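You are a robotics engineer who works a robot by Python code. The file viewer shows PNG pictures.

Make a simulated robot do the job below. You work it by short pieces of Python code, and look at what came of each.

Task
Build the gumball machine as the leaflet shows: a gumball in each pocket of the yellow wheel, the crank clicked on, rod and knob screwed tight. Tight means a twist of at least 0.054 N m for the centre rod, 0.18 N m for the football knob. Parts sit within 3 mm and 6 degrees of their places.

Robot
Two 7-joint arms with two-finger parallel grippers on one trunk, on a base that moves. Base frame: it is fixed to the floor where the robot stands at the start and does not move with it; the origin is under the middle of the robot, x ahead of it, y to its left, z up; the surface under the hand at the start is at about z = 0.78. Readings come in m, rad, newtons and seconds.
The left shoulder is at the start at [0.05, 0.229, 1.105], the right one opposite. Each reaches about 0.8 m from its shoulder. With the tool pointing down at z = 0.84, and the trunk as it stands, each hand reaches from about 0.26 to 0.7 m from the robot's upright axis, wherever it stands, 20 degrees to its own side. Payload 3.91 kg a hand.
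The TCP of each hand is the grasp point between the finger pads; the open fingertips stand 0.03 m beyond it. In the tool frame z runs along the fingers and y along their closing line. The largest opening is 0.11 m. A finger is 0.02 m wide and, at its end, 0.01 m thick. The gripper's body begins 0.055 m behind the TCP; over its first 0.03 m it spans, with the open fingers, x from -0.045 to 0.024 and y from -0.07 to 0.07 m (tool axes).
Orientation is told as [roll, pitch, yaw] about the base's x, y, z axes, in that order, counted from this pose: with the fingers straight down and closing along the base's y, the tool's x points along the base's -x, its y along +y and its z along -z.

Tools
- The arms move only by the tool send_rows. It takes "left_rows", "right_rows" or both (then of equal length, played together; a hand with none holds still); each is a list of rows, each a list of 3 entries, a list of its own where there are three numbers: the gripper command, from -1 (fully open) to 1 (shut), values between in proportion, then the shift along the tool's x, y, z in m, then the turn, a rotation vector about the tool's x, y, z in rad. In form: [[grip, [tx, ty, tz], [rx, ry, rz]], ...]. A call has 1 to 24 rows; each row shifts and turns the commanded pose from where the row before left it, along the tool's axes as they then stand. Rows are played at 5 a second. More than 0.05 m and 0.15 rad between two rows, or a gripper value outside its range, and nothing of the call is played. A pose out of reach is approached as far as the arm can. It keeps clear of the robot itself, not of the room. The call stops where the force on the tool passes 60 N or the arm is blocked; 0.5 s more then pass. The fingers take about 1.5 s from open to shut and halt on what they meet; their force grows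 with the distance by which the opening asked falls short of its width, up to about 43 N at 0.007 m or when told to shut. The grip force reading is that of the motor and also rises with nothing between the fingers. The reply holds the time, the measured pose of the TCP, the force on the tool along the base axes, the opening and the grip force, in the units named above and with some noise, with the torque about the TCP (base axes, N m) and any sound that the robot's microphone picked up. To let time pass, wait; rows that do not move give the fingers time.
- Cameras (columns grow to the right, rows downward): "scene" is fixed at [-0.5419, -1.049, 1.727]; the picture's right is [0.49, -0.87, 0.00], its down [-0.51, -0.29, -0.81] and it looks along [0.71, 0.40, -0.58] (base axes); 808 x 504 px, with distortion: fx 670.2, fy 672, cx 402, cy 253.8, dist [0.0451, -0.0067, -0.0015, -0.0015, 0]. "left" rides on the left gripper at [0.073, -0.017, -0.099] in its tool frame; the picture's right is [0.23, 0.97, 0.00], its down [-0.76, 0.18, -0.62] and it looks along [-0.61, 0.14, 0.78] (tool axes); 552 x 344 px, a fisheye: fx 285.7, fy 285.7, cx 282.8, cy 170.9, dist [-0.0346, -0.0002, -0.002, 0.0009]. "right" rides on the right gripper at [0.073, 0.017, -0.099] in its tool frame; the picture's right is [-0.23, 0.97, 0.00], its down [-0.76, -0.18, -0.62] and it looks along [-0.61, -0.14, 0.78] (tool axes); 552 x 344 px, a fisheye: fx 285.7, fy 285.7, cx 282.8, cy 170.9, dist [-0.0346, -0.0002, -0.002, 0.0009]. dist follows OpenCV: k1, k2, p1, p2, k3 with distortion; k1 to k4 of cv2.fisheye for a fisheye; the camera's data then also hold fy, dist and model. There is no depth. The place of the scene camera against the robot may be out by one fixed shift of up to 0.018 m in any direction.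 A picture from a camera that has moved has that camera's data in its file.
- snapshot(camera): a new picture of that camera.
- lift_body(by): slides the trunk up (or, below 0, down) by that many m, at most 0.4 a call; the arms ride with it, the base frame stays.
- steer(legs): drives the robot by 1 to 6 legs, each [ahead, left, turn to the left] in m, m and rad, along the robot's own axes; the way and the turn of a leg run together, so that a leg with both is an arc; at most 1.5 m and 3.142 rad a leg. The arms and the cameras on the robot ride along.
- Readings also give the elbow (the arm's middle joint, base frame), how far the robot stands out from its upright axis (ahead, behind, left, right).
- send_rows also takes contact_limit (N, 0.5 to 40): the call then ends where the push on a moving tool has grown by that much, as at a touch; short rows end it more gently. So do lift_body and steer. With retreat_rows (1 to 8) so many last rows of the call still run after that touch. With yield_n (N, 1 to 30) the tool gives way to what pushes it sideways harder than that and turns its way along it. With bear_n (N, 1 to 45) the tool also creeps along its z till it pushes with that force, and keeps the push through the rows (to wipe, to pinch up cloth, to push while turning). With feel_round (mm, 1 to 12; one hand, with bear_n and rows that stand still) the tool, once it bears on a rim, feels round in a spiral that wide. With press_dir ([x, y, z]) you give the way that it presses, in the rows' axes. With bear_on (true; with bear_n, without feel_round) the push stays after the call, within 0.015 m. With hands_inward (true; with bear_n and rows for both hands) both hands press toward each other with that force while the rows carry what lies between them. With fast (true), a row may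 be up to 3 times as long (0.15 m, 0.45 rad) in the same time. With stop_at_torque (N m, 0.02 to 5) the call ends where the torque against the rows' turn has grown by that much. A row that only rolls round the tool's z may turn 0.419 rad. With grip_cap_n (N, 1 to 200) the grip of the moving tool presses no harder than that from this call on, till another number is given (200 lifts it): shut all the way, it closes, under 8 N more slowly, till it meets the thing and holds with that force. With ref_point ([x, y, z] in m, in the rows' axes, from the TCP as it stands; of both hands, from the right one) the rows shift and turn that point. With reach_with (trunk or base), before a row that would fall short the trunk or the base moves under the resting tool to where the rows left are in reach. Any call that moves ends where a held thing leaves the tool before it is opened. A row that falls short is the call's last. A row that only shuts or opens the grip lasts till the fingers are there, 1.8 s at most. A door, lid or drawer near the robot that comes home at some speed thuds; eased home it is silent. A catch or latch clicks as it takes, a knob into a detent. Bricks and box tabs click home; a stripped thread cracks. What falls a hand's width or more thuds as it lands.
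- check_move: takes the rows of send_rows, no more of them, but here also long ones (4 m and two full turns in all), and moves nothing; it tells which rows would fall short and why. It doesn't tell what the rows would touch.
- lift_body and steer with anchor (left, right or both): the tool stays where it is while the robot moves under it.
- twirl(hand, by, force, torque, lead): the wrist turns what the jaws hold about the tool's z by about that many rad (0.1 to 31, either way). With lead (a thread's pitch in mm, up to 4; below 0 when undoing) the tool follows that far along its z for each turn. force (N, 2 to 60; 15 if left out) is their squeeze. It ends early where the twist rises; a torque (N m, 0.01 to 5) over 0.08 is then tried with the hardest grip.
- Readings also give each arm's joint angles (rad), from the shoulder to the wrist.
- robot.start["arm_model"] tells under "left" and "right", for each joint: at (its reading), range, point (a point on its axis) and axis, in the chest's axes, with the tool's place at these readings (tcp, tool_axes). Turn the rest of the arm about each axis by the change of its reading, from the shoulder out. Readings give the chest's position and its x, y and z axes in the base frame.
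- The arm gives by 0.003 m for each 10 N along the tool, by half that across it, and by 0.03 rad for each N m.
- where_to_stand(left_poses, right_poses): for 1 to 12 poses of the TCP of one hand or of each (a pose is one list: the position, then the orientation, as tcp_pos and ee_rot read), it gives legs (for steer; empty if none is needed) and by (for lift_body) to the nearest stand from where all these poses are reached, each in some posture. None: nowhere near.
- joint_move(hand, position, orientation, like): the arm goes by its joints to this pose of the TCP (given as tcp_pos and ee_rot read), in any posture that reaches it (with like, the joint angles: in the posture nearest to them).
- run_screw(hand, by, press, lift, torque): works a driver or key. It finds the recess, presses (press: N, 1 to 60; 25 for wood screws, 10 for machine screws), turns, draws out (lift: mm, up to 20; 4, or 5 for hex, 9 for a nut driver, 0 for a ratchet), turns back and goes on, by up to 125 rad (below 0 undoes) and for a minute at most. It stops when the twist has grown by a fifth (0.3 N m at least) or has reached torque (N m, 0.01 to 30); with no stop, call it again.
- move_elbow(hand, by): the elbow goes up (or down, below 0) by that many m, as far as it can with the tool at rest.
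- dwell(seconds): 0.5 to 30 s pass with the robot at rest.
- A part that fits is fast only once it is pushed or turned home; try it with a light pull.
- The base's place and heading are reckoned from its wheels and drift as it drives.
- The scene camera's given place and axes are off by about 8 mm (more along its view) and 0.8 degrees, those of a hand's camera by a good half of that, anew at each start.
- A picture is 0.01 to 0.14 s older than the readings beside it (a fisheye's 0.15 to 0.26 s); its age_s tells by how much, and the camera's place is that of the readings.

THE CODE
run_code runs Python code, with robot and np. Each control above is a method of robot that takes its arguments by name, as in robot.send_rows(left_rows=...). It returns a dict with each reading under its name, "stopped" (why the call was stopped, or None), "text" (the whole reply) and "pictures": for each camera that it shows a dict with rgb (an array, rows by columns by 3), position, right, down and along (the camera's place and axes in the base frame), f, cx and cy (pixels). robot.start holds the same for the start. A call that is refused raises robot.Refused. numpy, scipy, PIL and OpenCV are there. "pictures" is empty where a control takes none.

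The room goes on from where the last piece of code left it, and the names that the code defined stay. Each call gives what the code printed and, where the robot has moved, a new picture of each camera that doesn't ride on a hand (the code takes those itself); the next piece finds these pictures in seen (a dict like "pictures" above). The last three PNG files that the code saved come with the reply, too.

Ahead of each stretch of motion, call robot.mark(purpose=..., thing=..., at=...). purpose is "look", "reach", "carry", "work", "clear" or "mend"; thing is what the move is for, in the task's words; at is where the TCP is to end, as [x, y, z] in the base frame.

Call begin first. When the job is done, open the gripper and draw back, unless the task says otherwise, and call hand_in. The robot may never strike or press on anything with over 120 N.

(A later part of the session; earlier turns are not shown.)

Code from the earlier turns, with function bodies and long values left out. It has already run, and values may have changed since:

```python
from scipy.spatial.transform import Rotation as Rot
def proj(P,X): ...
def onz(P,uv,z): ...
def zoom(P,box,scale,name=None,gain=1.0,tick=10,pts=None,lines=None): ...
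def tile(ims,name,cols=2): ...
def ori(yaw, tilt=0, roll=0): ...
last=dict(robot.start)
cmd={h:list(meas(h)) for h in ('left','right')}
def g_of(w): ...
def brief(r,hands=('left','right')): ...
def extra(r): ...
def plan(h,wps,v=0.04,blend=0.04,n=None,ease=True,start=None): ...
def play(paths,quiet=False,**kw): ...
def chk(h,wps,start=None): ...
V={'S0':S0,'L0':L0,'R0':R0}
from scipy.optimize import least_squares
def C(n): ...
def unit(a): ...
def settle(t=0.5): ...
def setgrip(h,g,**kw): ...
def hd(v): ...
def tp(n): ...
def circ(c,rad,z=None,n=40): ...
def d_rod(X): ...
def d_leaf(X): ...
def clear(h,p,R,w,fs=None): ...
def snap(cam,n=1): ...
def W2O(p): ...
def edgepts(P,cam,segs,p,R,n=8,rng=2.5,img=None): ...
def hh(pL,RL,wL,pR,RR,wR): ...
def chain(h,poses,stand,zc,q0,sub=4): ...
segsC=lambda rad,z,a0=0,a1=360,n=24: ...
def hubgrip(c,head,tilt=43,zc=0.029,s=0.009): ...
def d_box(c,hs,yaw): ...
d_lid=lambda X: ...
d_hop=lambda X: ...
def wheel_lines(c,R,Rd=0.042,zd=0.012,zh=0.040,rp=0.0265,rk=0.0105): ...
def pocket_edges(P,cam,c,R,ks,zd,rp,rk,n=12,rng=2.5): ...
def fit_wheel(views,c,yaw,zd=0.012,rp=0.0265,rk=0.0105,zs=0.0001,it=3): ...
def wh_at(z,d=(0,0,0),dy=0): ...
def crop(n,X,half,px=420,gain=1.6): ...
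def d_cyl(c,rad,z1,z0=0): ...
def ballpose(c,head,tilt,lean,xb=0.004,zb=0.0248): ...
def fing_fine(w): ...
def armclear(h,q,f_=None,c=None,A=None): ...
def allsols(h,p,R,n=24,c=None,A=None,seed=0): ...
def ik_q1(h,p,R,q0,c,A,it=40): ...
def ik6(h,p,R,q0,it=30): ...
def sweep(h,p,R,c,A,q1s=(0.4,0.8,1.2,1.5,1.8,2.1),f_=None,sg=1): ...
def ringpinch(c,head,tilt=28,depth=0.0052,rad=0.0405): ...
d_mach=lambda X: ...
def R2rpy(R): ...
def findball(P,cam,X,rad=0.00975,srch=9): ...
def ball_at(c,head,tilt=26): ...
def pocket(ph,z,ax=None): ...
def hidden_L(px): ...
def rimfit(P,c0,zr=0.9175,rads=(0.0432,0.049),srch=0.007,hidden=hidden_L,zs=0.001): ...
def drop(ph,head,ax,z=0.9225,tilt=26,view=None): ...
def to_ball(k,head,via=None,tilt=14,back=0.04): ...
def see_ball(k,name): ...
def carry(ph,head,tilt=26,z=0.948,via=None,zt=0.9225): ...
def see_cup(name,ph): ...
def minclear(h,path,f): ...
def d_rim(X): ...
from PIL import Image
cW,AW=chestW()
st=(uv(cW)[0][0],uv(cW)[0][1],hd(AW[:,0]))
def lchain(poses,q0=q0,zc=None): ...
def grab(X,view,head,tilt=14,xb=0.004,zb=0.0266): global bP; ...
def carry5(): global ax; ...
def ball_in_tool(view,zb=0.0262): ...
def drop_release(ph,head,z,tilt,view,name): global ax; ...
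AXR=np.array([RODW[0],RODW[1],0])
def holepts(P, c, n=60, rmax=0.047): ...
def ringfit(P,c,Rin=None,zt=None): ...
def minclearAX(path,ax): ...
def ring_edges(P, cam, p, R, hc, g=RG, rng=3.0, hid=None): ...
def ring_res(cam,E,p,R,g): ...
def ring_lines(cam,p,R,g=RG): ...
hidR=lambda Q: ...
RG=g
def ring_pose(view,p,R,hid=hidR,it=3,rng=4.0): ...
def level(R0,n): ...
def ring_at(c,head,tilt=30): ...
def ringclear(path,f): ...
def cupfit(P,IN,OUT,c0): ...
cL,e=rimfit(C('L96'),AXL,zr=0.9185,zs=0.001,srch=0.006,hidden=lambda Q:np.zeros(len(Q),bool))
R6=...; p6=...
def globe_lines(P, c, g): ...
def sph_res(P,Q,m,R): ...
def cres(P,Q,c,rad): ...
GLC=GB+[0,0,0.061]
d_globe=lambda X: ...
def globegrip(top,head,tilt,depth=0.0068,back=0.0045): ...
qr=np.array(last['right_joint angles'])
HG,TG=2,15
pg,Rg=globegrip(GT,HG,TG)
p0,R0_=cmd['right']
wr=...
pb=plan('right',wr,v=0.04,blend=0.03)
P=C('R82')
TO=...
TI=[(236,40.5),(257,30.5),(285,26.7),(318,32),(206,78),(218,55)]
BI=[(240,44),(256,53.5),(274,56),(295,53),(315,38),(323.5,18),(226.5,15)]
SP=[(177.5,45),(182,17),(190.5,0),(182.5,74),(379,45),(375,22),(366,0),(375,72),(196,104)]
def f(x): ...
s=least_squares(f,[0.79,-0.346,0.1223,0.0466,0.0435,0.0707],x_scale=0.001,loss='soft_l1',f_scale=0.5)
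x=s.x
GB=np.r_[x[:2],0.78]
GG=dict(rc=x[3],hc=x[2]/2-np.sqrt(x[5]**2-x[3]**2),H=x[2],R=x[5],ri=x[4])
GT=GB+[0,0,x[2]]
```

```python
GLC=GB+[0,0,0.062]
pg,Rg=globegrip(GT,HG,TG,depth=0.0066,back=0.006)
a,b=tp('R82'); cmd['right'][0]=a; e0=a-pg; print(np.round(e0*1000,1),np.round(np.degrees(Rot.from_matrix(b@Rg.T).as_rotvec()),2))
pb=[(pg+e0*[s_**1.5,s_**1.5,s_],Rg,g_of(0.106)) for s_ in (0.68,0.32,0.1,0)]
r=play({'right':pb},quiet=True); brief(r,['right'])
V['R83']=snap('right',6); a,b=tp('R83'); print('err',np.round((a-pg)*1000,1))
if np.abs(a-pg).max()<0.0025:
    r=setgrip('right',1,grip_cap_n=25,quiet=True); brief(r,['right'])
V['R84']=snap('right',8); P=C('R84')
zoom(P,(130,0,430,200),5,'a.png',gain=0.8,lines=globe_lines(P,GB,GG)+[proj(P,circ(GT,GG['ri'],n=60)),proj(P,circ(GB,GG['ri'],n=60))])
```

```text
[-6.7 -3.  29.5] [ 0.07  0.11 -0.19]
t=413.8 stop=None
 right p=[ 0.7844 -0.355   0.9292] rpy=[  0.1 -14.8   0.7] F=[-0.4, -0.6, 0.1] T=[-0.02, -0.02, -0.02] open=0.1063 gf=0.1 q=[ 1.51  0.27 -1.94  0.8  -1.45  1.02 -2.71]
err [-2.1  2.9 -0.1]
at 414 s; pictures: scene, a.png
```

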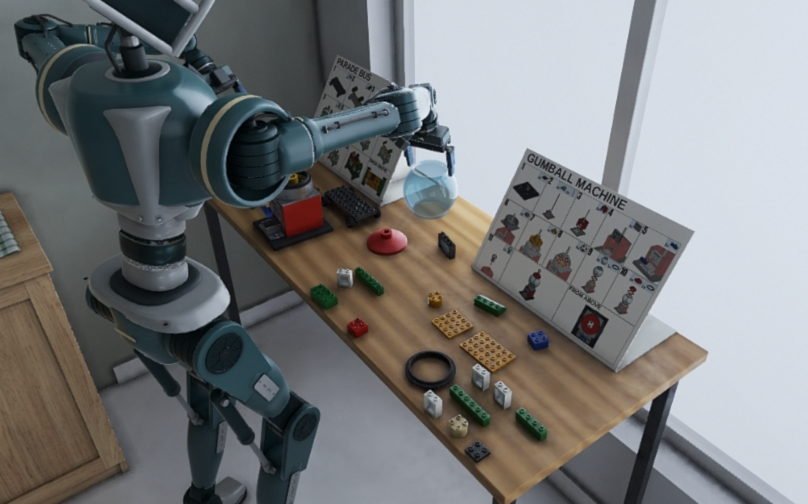

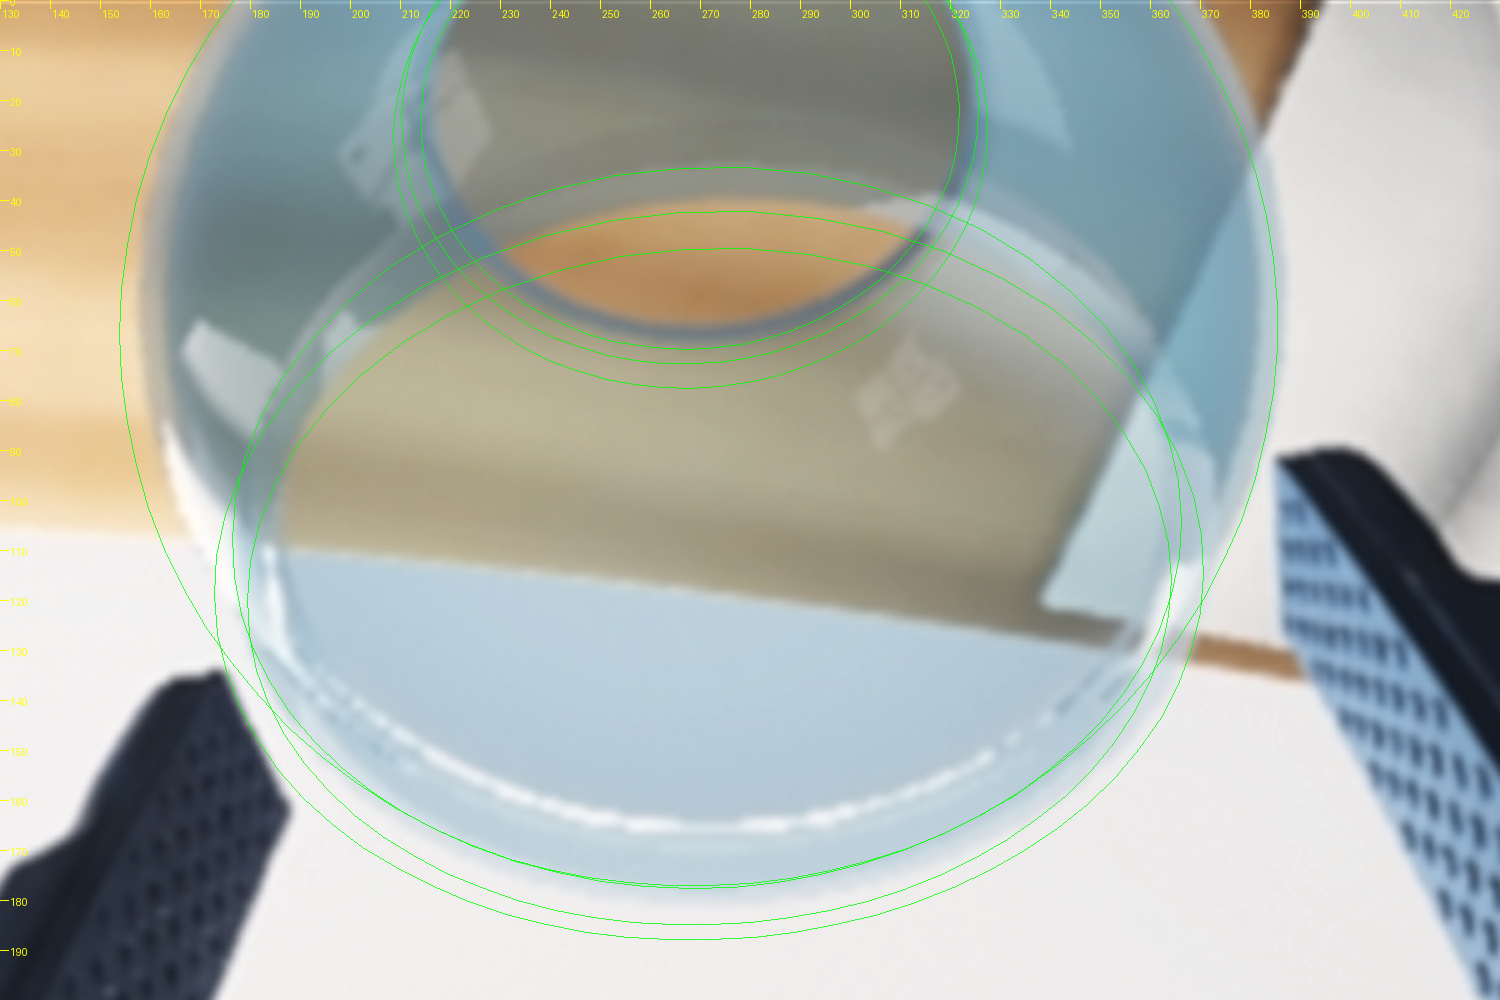

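```python
TO2=[(200,155),(225,171.5),(250,179),(272,180.5),(300,178),(330,166),(352,148),(177,112),(371,107),(317,38.5),(278,32.5),(199,62),(340,50),(360,69)]
TI2=[(229,50.5),(250,42.5),(278,39.5),(300,41.5),(315,46),(186.5,100),(200,71),(213,58.5)]
BI2=[(235,55),(250,62),(270,65),(290,61.5),(311,47),(324,22),(217,26)]
SP2=[(157,62),(160,33),(173,0),(162,92),(387.5,60),(382,29),(368,0),(382,94)]
def gfit(P,TO,TI,BI,SP,c0,g,free=False):
    def f(x):
        R=Rot.from_rotvec([x[3],x[4],0]).as_matrix(); c=x[:3]; H=g['H']
        Pn=dict(P); Pn['position']=R.T@(P['position']-c)
        for k in ('right','down','along'): Pn[k]=R.T@P[k]
        o=np.zeros(3); out=[]
        if len(TO): out.append(cres(Pn,TO,o,g['rc']))
        if len(TI): out.append(cres(Pn,TI,o,g['ri']))
        if len(BI): out.append(cres(Pn,BI,o-[0,0,H],g['ri']))
        if len(SP): out.append(sph_res(Pn,SP,o-[0,0,H/2],g['R']))
        return np.r_[np.concatenate(out),x[3:]/(0.05 if free else 0.002)]
    s=least_squares(f,np.r_[c0,0,0],x_scale=[.001,.001,.001,.01,.01],loss='soft_l1',f_scale=0.5); return s.x[:3],Rot.from_rotvec([s.x[3],s.x[4],0]).as_matrix(),np.round(s.fun,1)
c,Rq,res=gfit(P,TO2,TI2,BI2,SP2,GT,GG); print(np.round(c,4),res); a,b=tp('R84')
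print('top in tool',np.round(b.T@(c-a)*1000,1),'want',np.round(Rg.T@(GT-pg)*1000,1),'hand error',np.round((a-globegrip(c,HG,TG,depth=0.0066,back=0.006)[0])*1000,1))
zoom(P,(130,0,430,200),5,'a.png',gain=0.8,lines=globe_lines(P,c-[0,0,GG['H']],GG)+[proj(P,circ(c,GG['ri'],n=60)),proj(P,circ(c-[0,0,GG['H']],GG['ri'],n=60))])
```

```text
[ 0.7896 -0.344   0.8996] [ 1.5  0.2 -0.4 -0.3 -1.   0.   1.5  0.5  1.5 -0.2  0.3  0.3 -0.1  0.1  0.4 -0.2 -0.  -0.2  0.2  2.1  0.  -0.7 -0.1  0.4  0.3  0.   0.6 -1.   0.2  0.4  0.9
  2.6  0.1  1.  -0.3 -0.7  1.4 -0.   0.2]
top in tool [ 3.3 -1.  28.9] want [ 2.5 -0.  25.2] hand error [-0.1  0.9  3.8]
at 414 s; pictures: a.png
```

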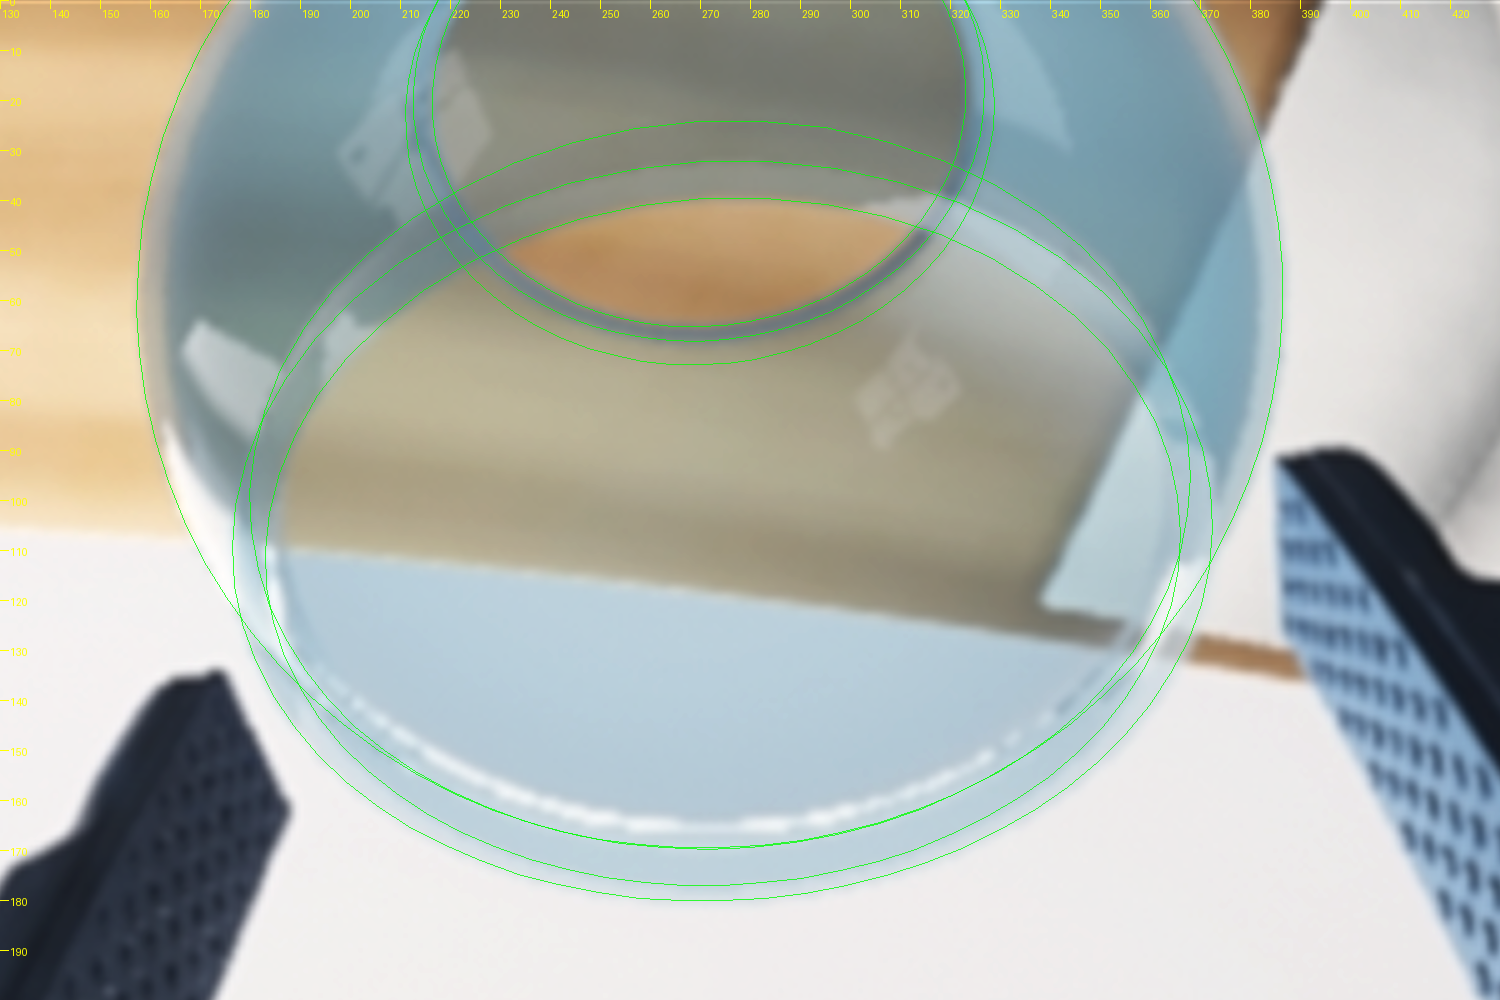

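```python
p0,R0_=cmd['right']
r=play({'right':[(p0+[0,-0.0006,-0.0031],R0_,g_of(0.103))]},quiet=True)
r=setgrip('right',1,grip_cap_n=25,quiet=True); brief(r,['right'])
V['R85']=snap('right',8); P=C('R85'); a,b=tp('R85'); print(np.round((a-tp('R84')[0])*1000,1))
zoom(P,(130,0,430,200),5,'a.png',gain=0.8,lines=globe_lines(P,c-[0,0,GG['H']],GG)+[proj(P,circ(c,GG['ri'],n=60)),proj(P,circ(c-[0,0,GG['H']],GG['ri'],n=60))])
```

```text
t=415.6 stop=None
 right p=[ 0.7851 -0.355   0.9269] rpy=[ -0.3 -15.    0.7] F=[-0.5, -0.8, 4.9] T=[-0.18, -0.02, -0.04] open=0.0949 gf=24.2 q=[ 1.5   0.26 -1.94  0.79 -1.46  1.02 -2.71]
[ 2.  -1.2 -0.8]
at 416 s; pictures: scene, a.png
```

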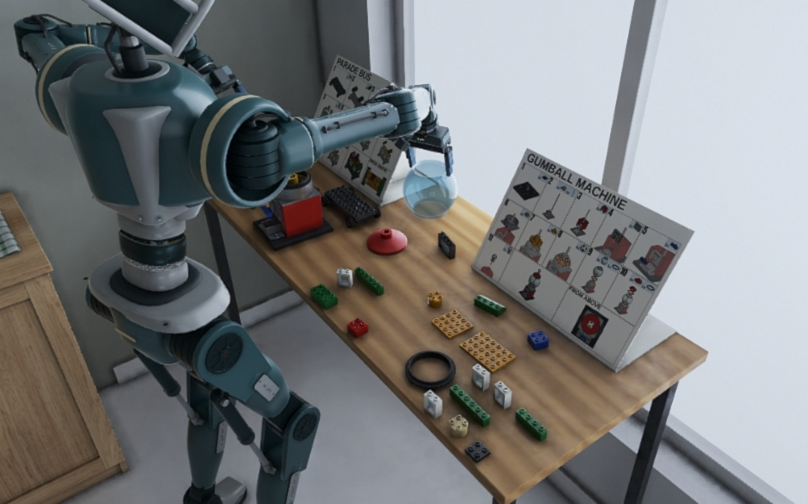

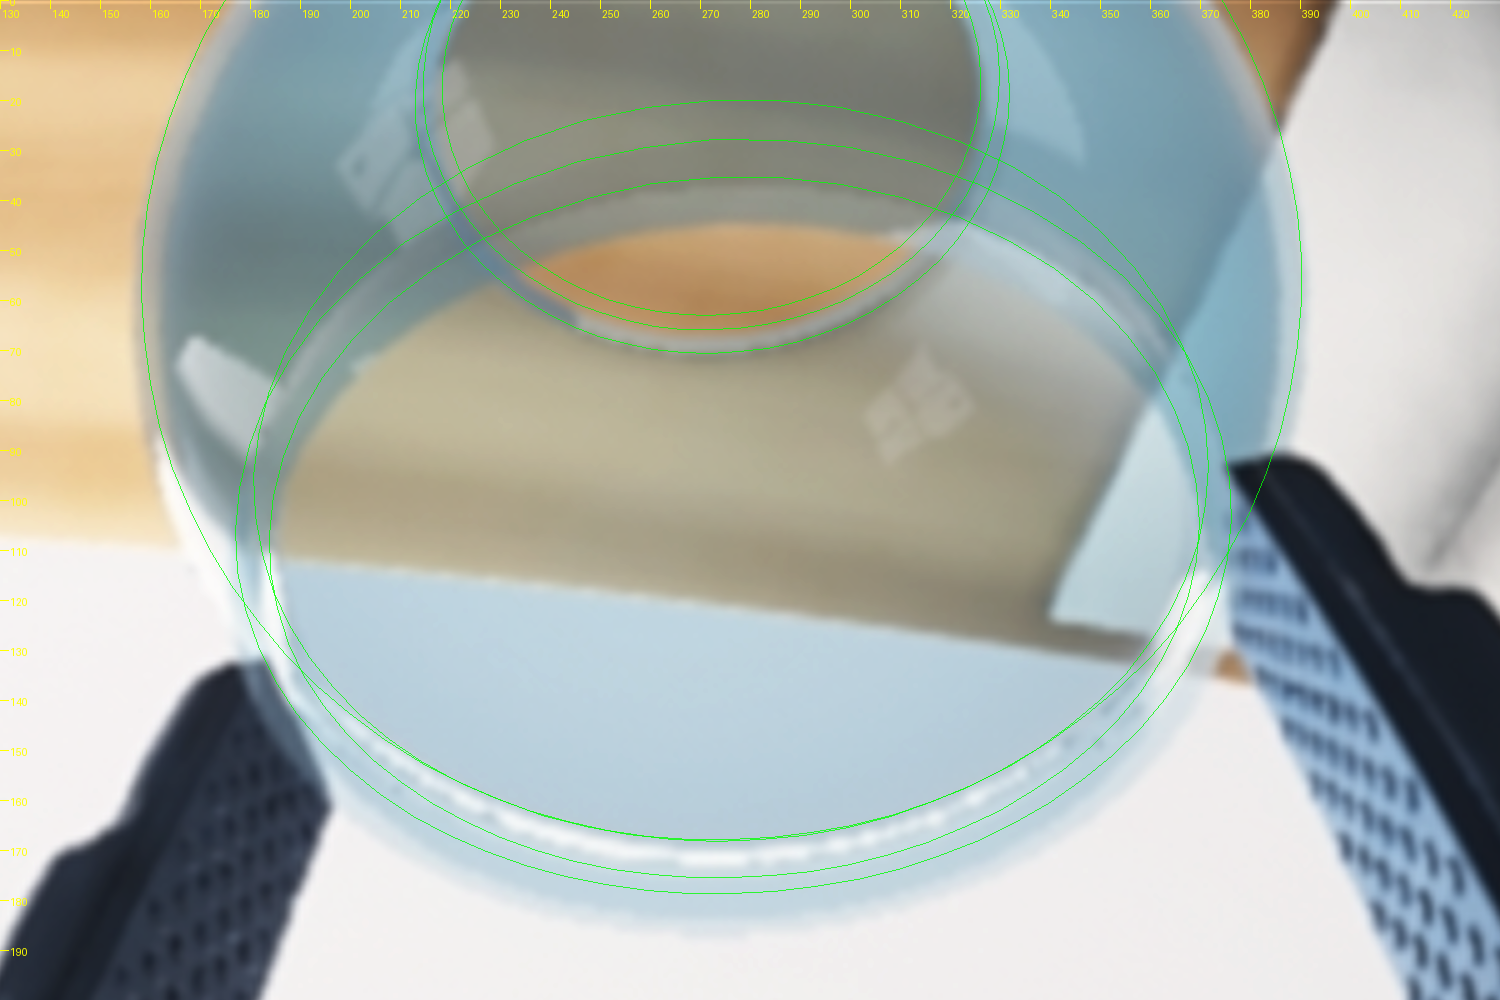

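```python
robot.mark(purpose='carry',thing='globe',at=W2O(globegrip(AXR+[0,0,1.044],20,TG)[0]))
p0,R0_=cmd['right']
r=play({'right':[(p0+[0,0,z],R0_,1) for z in (0.001,0.002,0.003,0.003,0.003)]},quiet=True); brief(r,['right']); extra(r)
V['R86']=snap('right',8); P=C('R86'); a,b=tp('R86'); print(np.round((a-tp('R85')[0])*1000,1))
tile([zoom(C(k),(130,0,430,200),3,gain=0.8) for k in ('R85','R86')],'a.png')
```

```text
t=416.6 stop=None
 right p=[ 0.7831 -0.3551  0.927 ] rpy=[ -0.1 -14.8   0.8] F=[-0.1, -0.3, -1.6] T=[0.01, 0.01, 0.02] open=0.0945 gf=23.7 q=[ 1.51  0.27 -1.94  0.81 -1.46  1.02 -2.7 ]
  > right joints allow a turn about the tool's z of: [5.76, -0.175]
  > stops so far: 1
[-1.3 -1.6 -0.4]
at 417 s; pictures: scene, a.png
```

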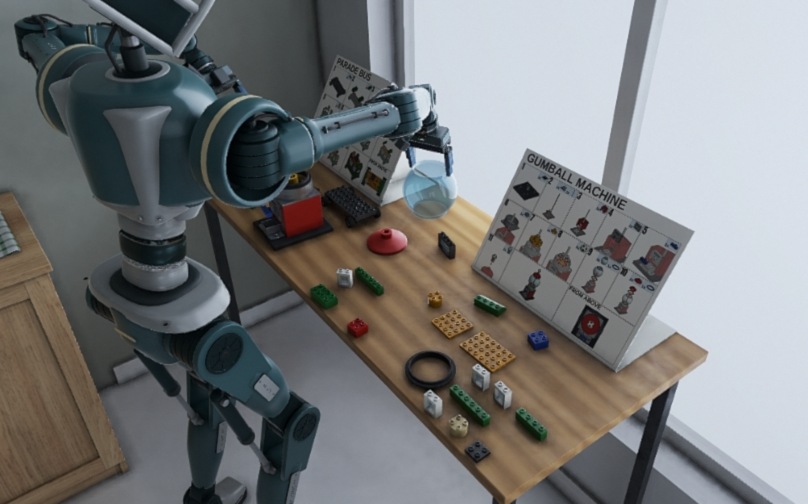

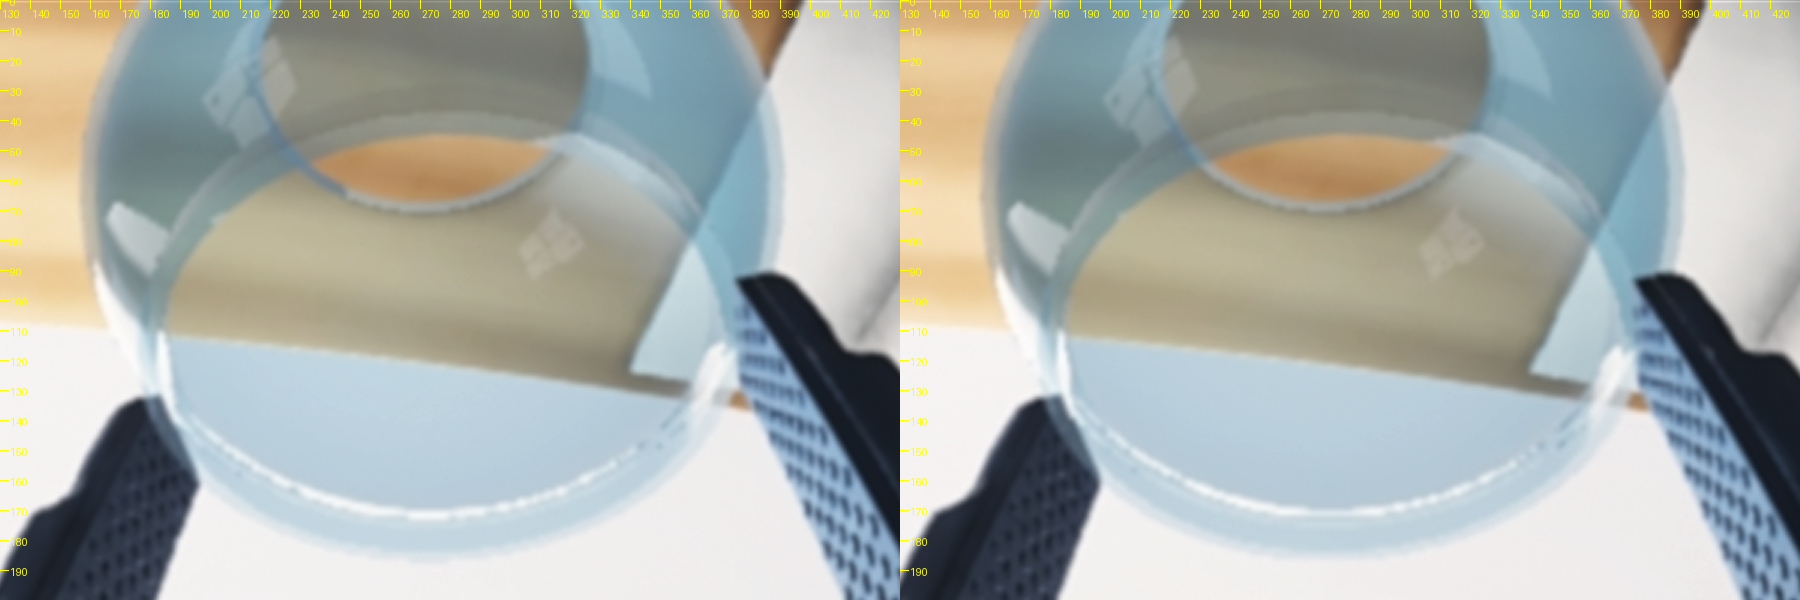

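```python
def gedges(P,c,R,g,rng=3.0):
    hc=hd(R.T@(P['position']-c))
    def E(r_,z,a0,a1): 
        Q=np.array([e[1] for e in edgepts(P,P,segsC(r_,z,a0,a1,20),c,R,n=1,rng=rng)]); return Q[np.isfinite(Q).all(1)&(Q[:,1]>3)]
    return E(g['rc'],0,hc+180-60,hc+180+60),E(g['ri'],0,hc-45,hc+45),E(g['ri']-0.0003,-g['H'],hc+180-38,hc+180+38)
P=C('R86'); a,b=tp('R86'); c0=a+b@[0.0025,-0.0005,0.0255]
for it in range(2):
    TO3,TI3,BI3=gedges(P,c0,np.eye(3),GG,rng=2.5 if it==0 else 1.5)
    c0,Rq,res=gfit(P,TO3,TI3,BI3,[(156.7,62),(162,90),(391.5,58),(386,28)],c0,GG,free=True)
print(np.round(b.T@(c0-a)*1000,1),np.round(Rq[:,2],3),np.median(abs(res)))
gP=b.T@(c0-a); gN=b.T@Rq[:,2]; print(gN)
t=np.linspace(0,6.283,80); L=[proj(P,c0+np.c_[r_*np.cos(t),r_*np.sin(t),z+0*t]@Rq.T) for r_,z in ((GG['rc'],0),(GG['ri'],0),(GG['ri'],-GG['H']),(GG['rc'],-0.008))]
zoom(P,(130,0,430,200),5,'a.png',gain=0.8,lines=L,pts=np.r_[TO3,TI3,BI3])
def globe_at(top,head): R=level(ori(head,TG,0),gN); return np.array(top)-R@gP,R
def globeclear(path,f):
    th=np.linspace(0,6.283,48); U=np.concatenate([np.c_[r_*np.cos(th),r_*np.sin(th),0*th+z] for r_,z in [(0.044,-0.1236),(0.047,-0.1236),(0.044,0)]+[(0.0715*np.cos(e),-0.062+0.0715*np.sin(e)) for e in np.linspace(-0.85,0.85,9)]])
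    return np.round([1000*f(p+R@gP+U).min() for p,R,g in path])
HGP=20
cmd['right'][0]=a; p0,R0_=cmd['right']
wr=[(p0+[-0.004,0,0.06],R0_,1),globe_at([0.66,-0.25,1.235],12)+(1,),globe_at(AXR+[0,0,1.247],HGP)+(1,)]
pb=plan('right',wr,v=0.034,blend=0.06); print(len(pb),globeclear(pb,d_rod),globeclear(pb,d_leaf),minclear('right',pb,d_leaf).min()); chk('right',wr+[globe_at(AXR+[0,0,1.044],HGP)])
print(min(hh(*cmd['left'],0.1,p,R,0.094)[0][0] for p,R,g in pb[-3:]+[globe_at(AXR+[0,0,1.044],HGP)+(1,)]))
```

```text
[ 1.7 -0.6 27.3] [ 0.004 -0.005  1.   ] 0.2
[-0.257  -0.0069 -0.9664]
18 [272. 269. 257. 241. 224. 207. 191. 175. 158. 144. 128. 107.  81.  54.  25.  20.  35.  45.] [ 34.  29.  24.  27.  37.  53.  74.  97. 122. 148. 175. 203. 228. 252. 277. 302. 320. 329.] 40.0
every row is in reach
95
at 417 s; pictures: scene, a.png
```

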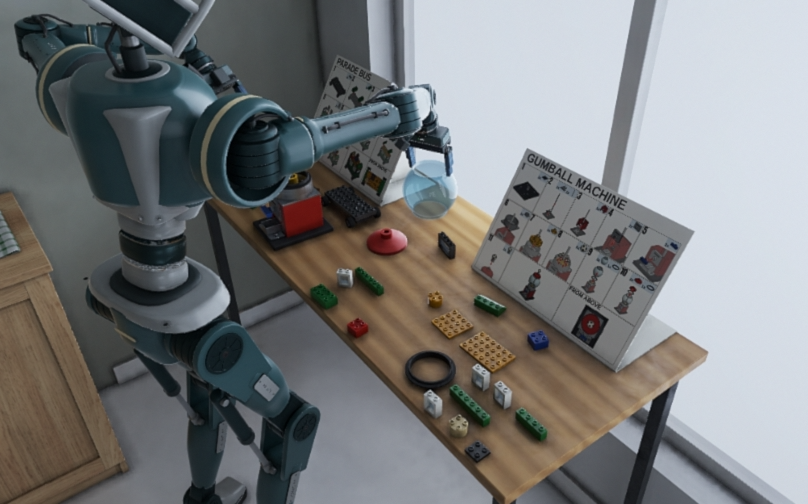

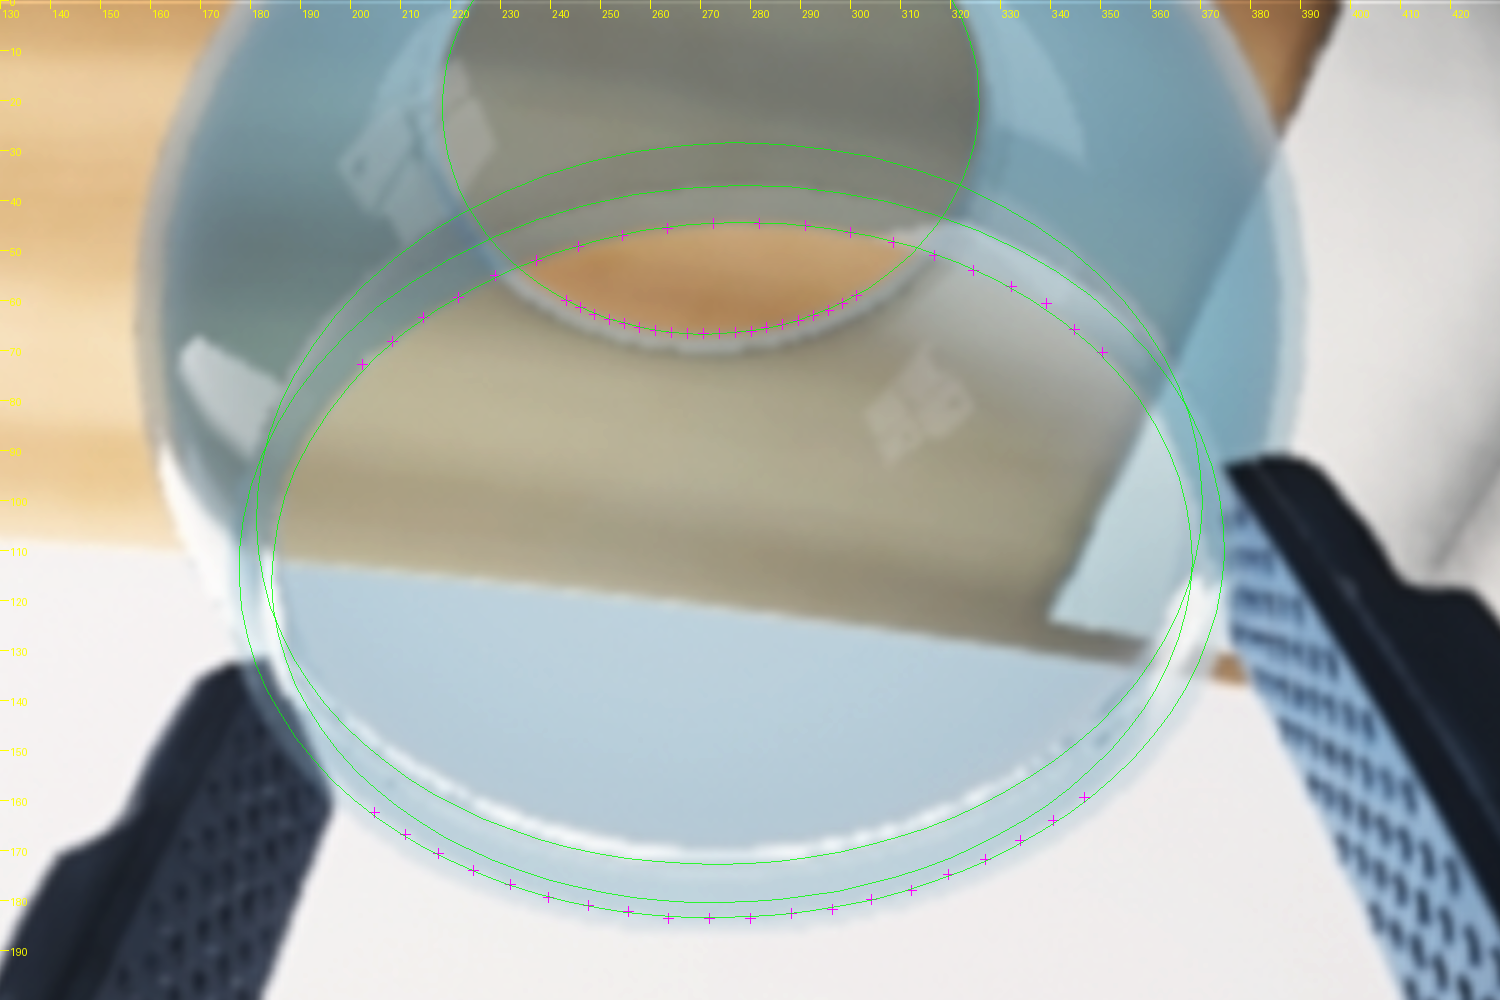

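```python
c0,Rq,res=gfit(P,[(272,186.3),(225,177),(330,172),(200,162.5),(353,157.5)],np.r_[TI3,TO3],BI3,[(156.7,62),(162,90),(391.5,58),(386,28)],c0,GG,free=True)
gP=b.T@(c0-a); gN=b.T@Rq[:,2]; print(np.round(gP*1000,1),np.round(Rq[:,2],3),np.round(res,1))
wr=[(p0+[-0.008,0,0.03],R0_,1),(p0+[-0.045,0.005,0.11],R0_,1),globe_at([0.655,-0.245,1.238],12)+(1,),globe_at(AXR+[0,0,1.247],HGP)+(1,)]
pb=plan('right',wr,v=0.034,blend=0.06); c1=globeclear(pb,d_rod); c2=globeclear(pb,d_leaf); print(len(pb),c1,c2)
assert c1.min()>18 and c2.min()>25
r=play({'right':pb},quiet=True); settle(); brief(last,['right'])
V['R87']=snap('right',8); V['L100']=snap('left',8)
tile([Image.fromarray(C(k)['rgb']).resize((1104,688)) for k in ('R87','L100')],'a.png',cols=1)
```

```text
[ 2.4 -0.3 23.6] [ 0.007 -0.006  1.   ] [ 0.3  0.8  2.   0.8  1.5  0.2  0.3 -0.9 -0.1  0.2  0.1  0.1 -0.2 -0.2 -0.2 -0.3 -0.1 -0.1 -0.   0.  -0.3  0.3  0.2  0.2 -0.1 -0.4 -0.4 -0.3 -0.3 -0.2 -0.4
  0.   0.  -0.5 -0.2 -0.3  0.  -0.4 -0.  -0.4 -0.  -0.1 -0.  -0.1 -0.2  0.1  0.1 -0.   0.1  0.1  0.1  0.   0.1  0.1  0.1  0.1  0.1  0.   0.1  0.   0.   0.1
 -0.   0.   0.1 -0.6 -2.5 -0.3 -0.5  0.1  0.1]
18 [268. 260. 249. 237. 223. 206. 189. 172. 155. 141. 125. 105.  81.  53.  26.  20.  35.  45.] [ 34.  32.  37.  45.  56.  69.  86. 107. 129. 153. 179. 205. 230. 254. 278. 303. 320. 329.]
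t=421.2 stop=None
 right p=[ 0.5552 -0.0927  1.2701] rpy=[ -0.5 -15.   19.1] F=[-0.9, -0.3, -1.9] T=[-0.02, -0.04, 0.01] open=0.0945 gf=23.4 q=[ 2.25  0.1  -1.62  1.5  -1.12  1.5  -2.18]
at 421 s; pictures: scene, a.png
```

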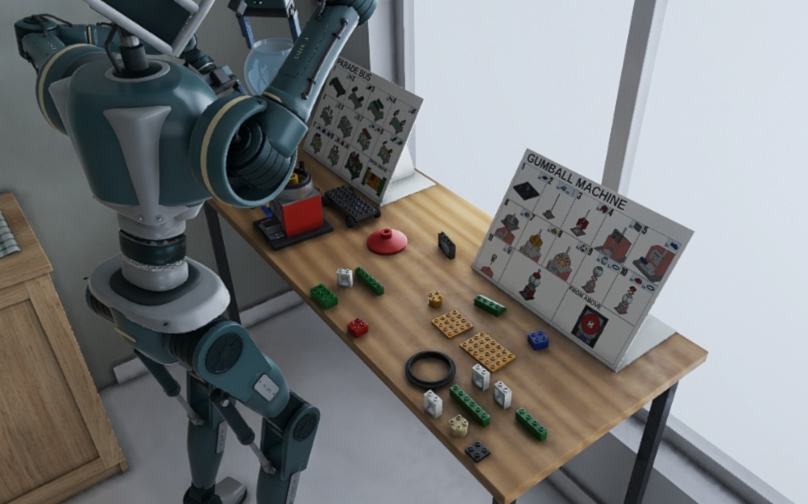

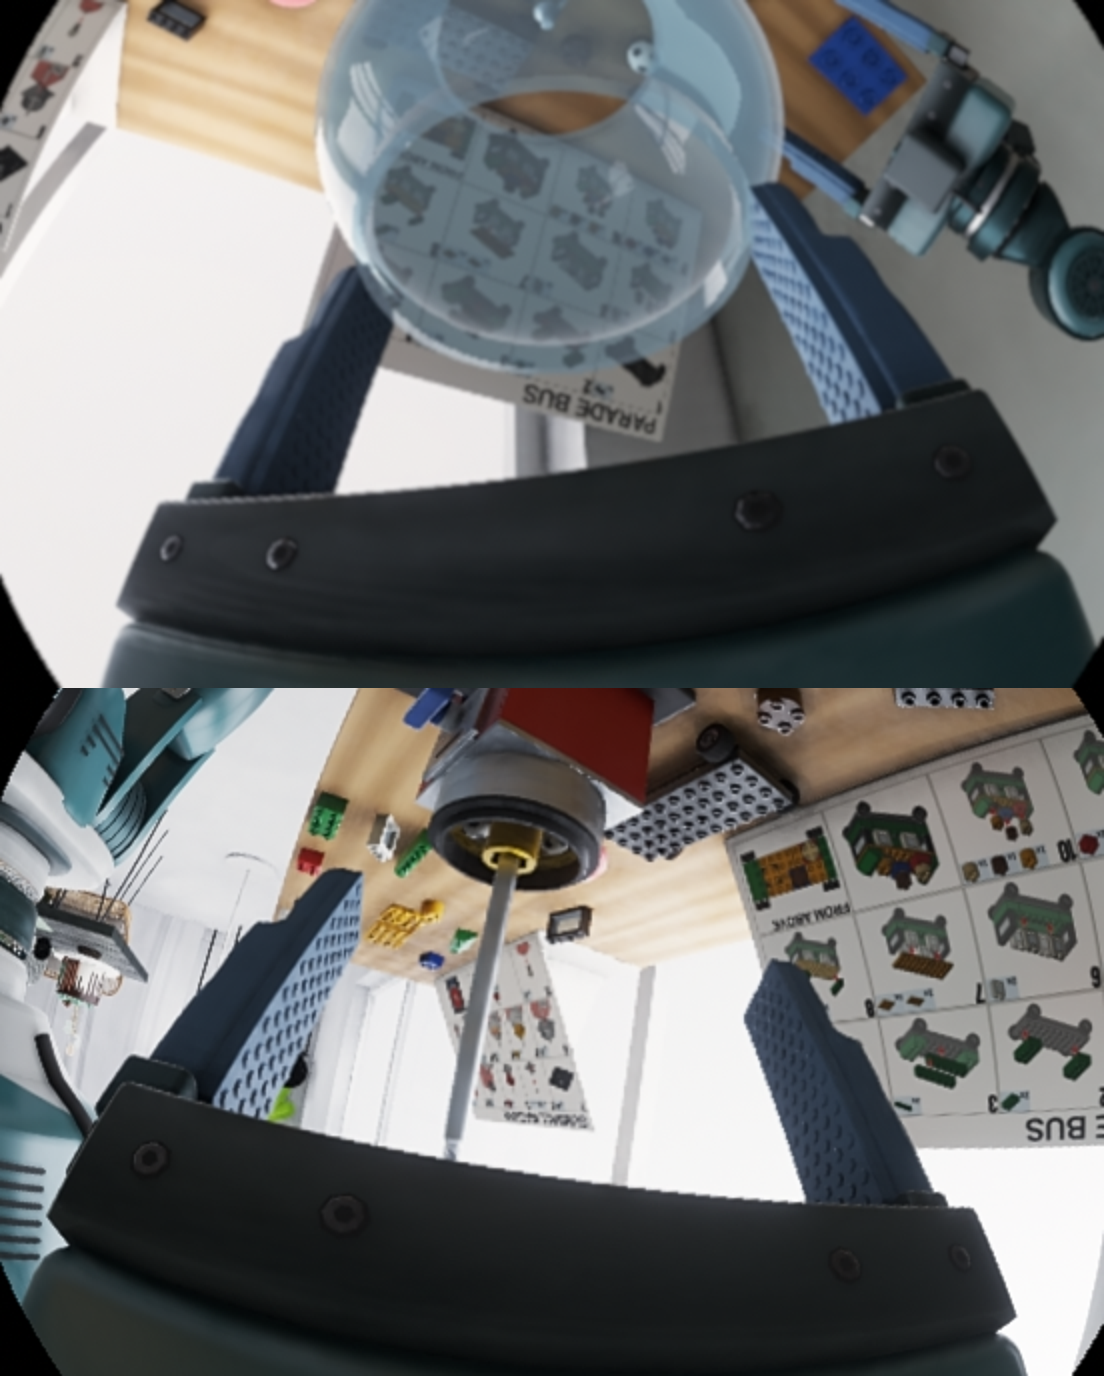

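```python
cmd['right'][0]=tp('R87')[0]
pb=plan('right',[globe_at(AXR+[0,0,1.062],HGP)+(1,)],v=0.033)
r=play({'right':pb},quiet=True); settle(); brief(last,['right'])
V['R88']=snap('right',8); V['L101']=snap('left',8)
zoom(C('R88'),(190,0,360,110),8,'a.png',gain=1.2)
zoom(C('L101'),(190,30,330,140),9,'b.png',gain=1.0)
```

```text
t=423.6 stop=None
 right p=[ 0.5575 -0.0948  1.0855] rpy=[ -0.5 -15.   19.1] F=[0.3, -0.8, -2.3] T=[0.02, 0.0, -0.01] open=0.0945 gf=22.9 q=[ 2.02  0.09 -1.88  1.76 -1.42  1.15 -1.95]
at 424 s; pictures: scene, a.png, b.png
```

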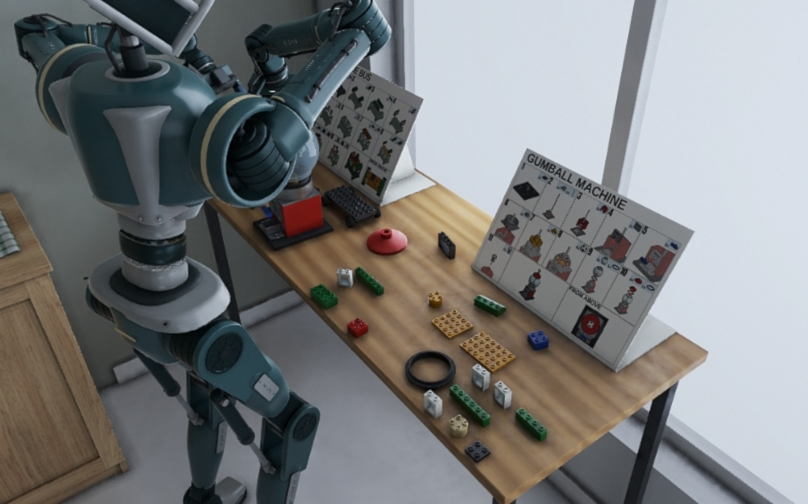

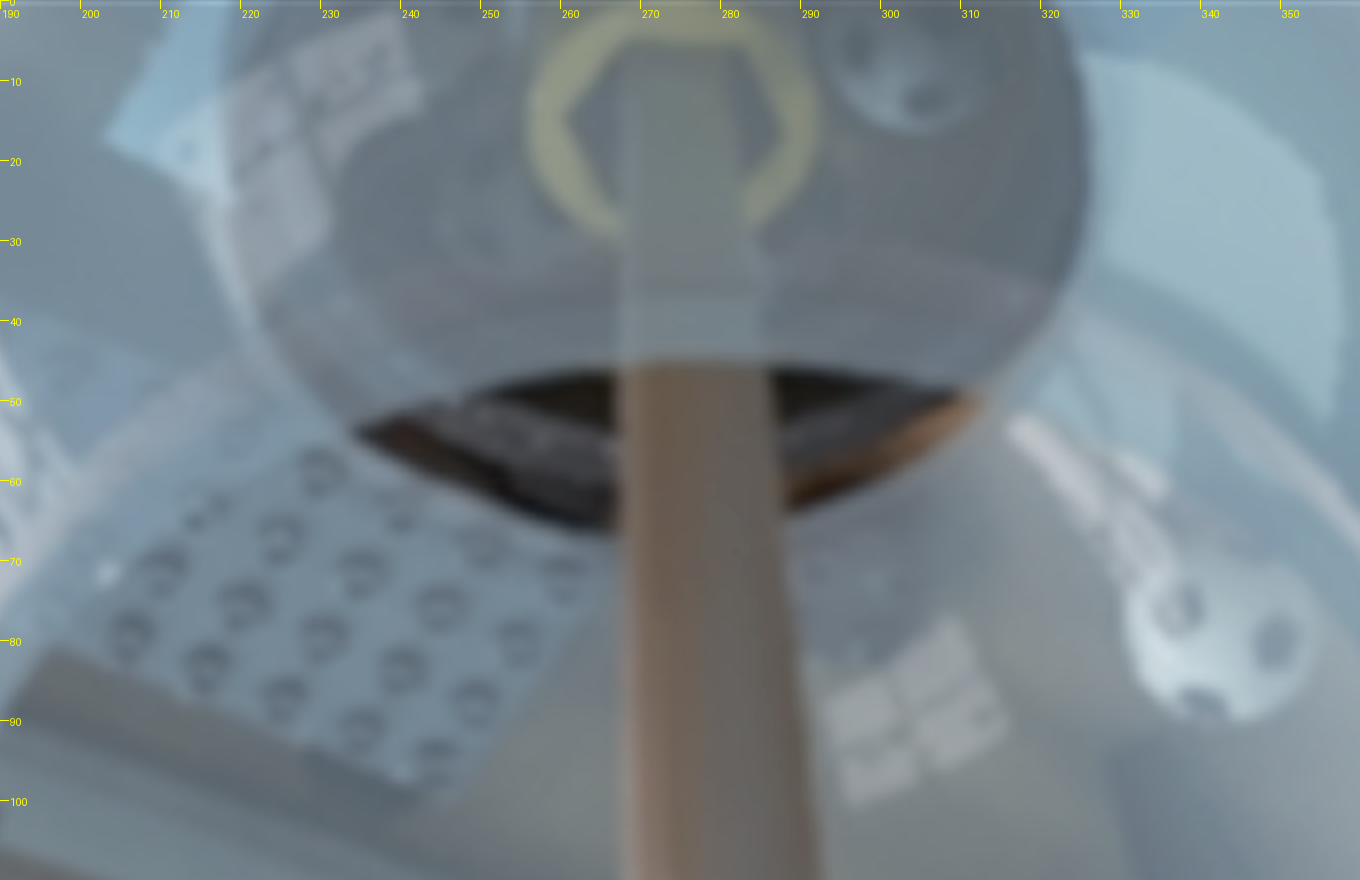

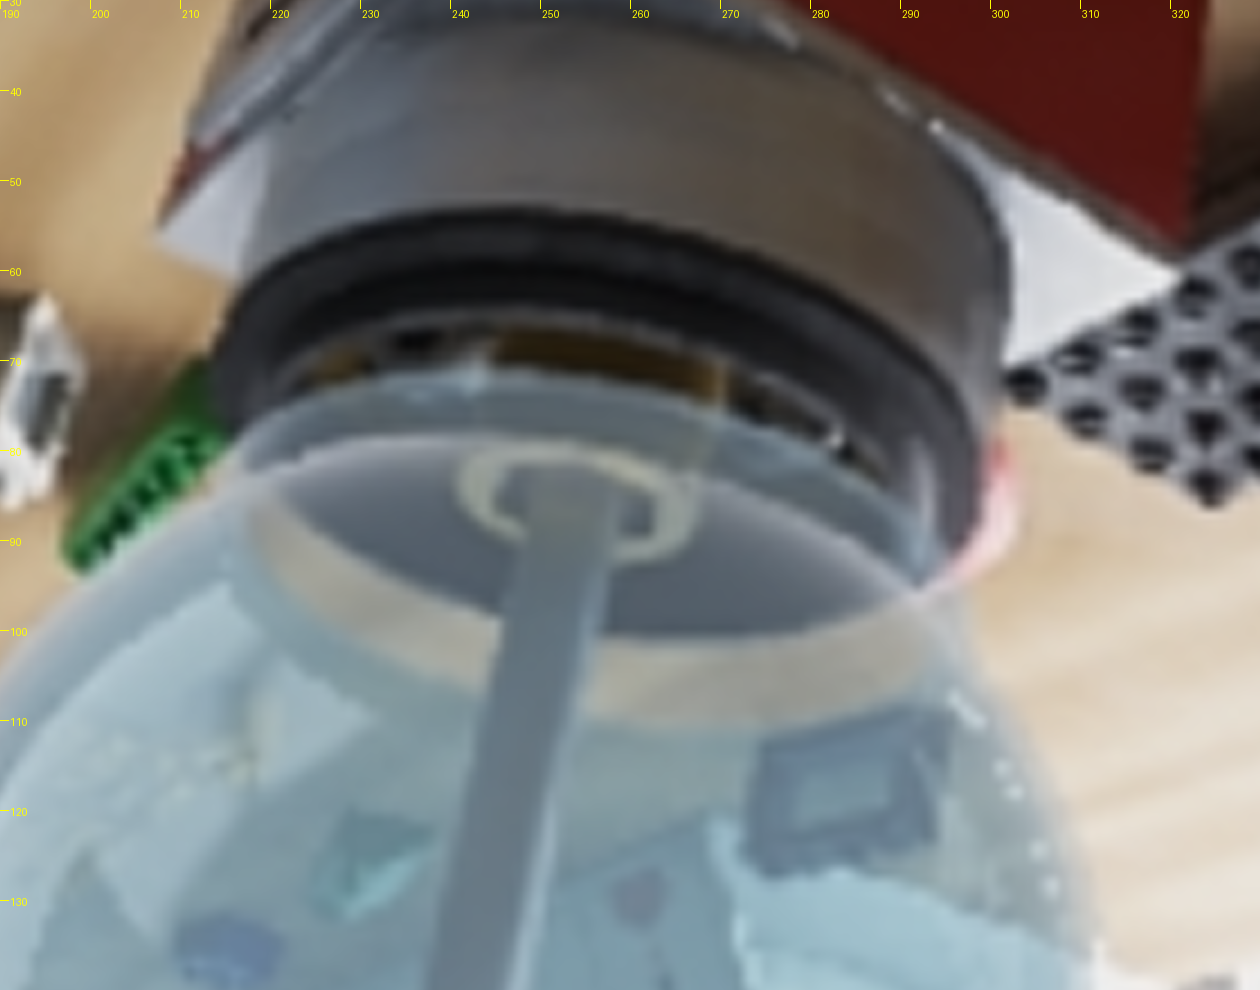

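```python
P=C('L101')
NO=[(215,82),(222,75.5),(235,71.3),(250,70.7),(268,74),(285,82.5),(296,93)]; FI=[(217,89),(225,99),(243,107),(262,111),(280,110),(292,104)]
s=least_squares(lambda x:np.r_[cres(P,NO,x,0.0468),cres(P,FI,x,0.0436)],cL+[0,0,0.02],x_scale=0.001); gbL=s.x; print('left: globe bottom - cup',np.round((gbL-cL)*1000,1),np.round(s.fun,1))
def lateral(P,Xa,Xb):
    d=(Xb-P['position'])*[1,1,0]; n=np.cross([0,0,1.],d/np.linalg.norm(d)); return n,(Xa-Xb)@n*np.linalg.norm(d)/np.linalg.norm((Xa-P['position'])[:2])
hubL=onz(P,np.array([[254.2,85.5]]),cL[2]+0.0095)[0]; print('hub - cup',np.round((hubL-cL)*1000,1))
n1,o1=lateral(P,gbL,cL); print(n1,o1*1000,lateral(P,gbL,hubL)[1]*1000)
L1=[proj(P,circ(gbL,r_,n=60)) for r_ in (0.0468,0.0436)]
zoom(P,(190,30,330,140),9,'b.png',gain=1.0,lines=L1+ring_lines(P,p6,R6,RG))
P=C('R88'); a,b=tp('R88'); top=a+b@gP; gb=top-0.1236*(b@gN)
BIr=[(217.5,18),(220,34),(233.5,53.5),(250,62.5),(266,66.5),(290,64.5),(312,51),(322,37),(326.5,20)]
s=least_squares(lambda x:cres(P,BIr,np.r_[x,gb[2]],0.0437),gb[:2],x_scale=0.001); gbR=np.r_[s.x,gb[2]]; print('right: globe bottom',np.round(gbR,4),np.round(gb,4),np.round(s.fun,1))
hubR=onz(P,np.array([[274.5,14.8]]),0.9285)[0]; print('hub',np.round(hubR,4),'globe - hub',np.round((gbR-hubR)*1000,1))
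n2,o2=lateral(P,gbR,hubR); print(n2,o2*1000)
off=np.linalg.solve(np.array([n1[:2],n2[:2]]),[o1,o2]); print('offset',np.round(off*1000,1))
```

```text
left: globe bottom - cup [ 3.4  1.9 20.9] [ 0.6  0.5 -0.2 -0.7 -0.9  0.1  0.3 -0.  -0.6 -0.3 -0.6 -0.2  0.5]
hub - cup [ 0.2 -0.9  9.5]
[ 0.9999 -0.0137  0.    ] 3.377660717123848 3.215617177128362
right: globe bottom [ 0.5577 -0.0881  0.9386] [ 0.5578 -0.088   0.9386] [-0.2  0.2  0.1  0.5 -0.1 -0.7  0.1  0.4 -0.1]
hub [ 0.5543 -0.0864  0.9285] globe - hub [ 3.4 -1.7 10.1]
[-0.1721  0.9851  0.    ] -2.207853935513077
offset [ 3.4 -1.7]
at 424 s; pictures: b.png
```

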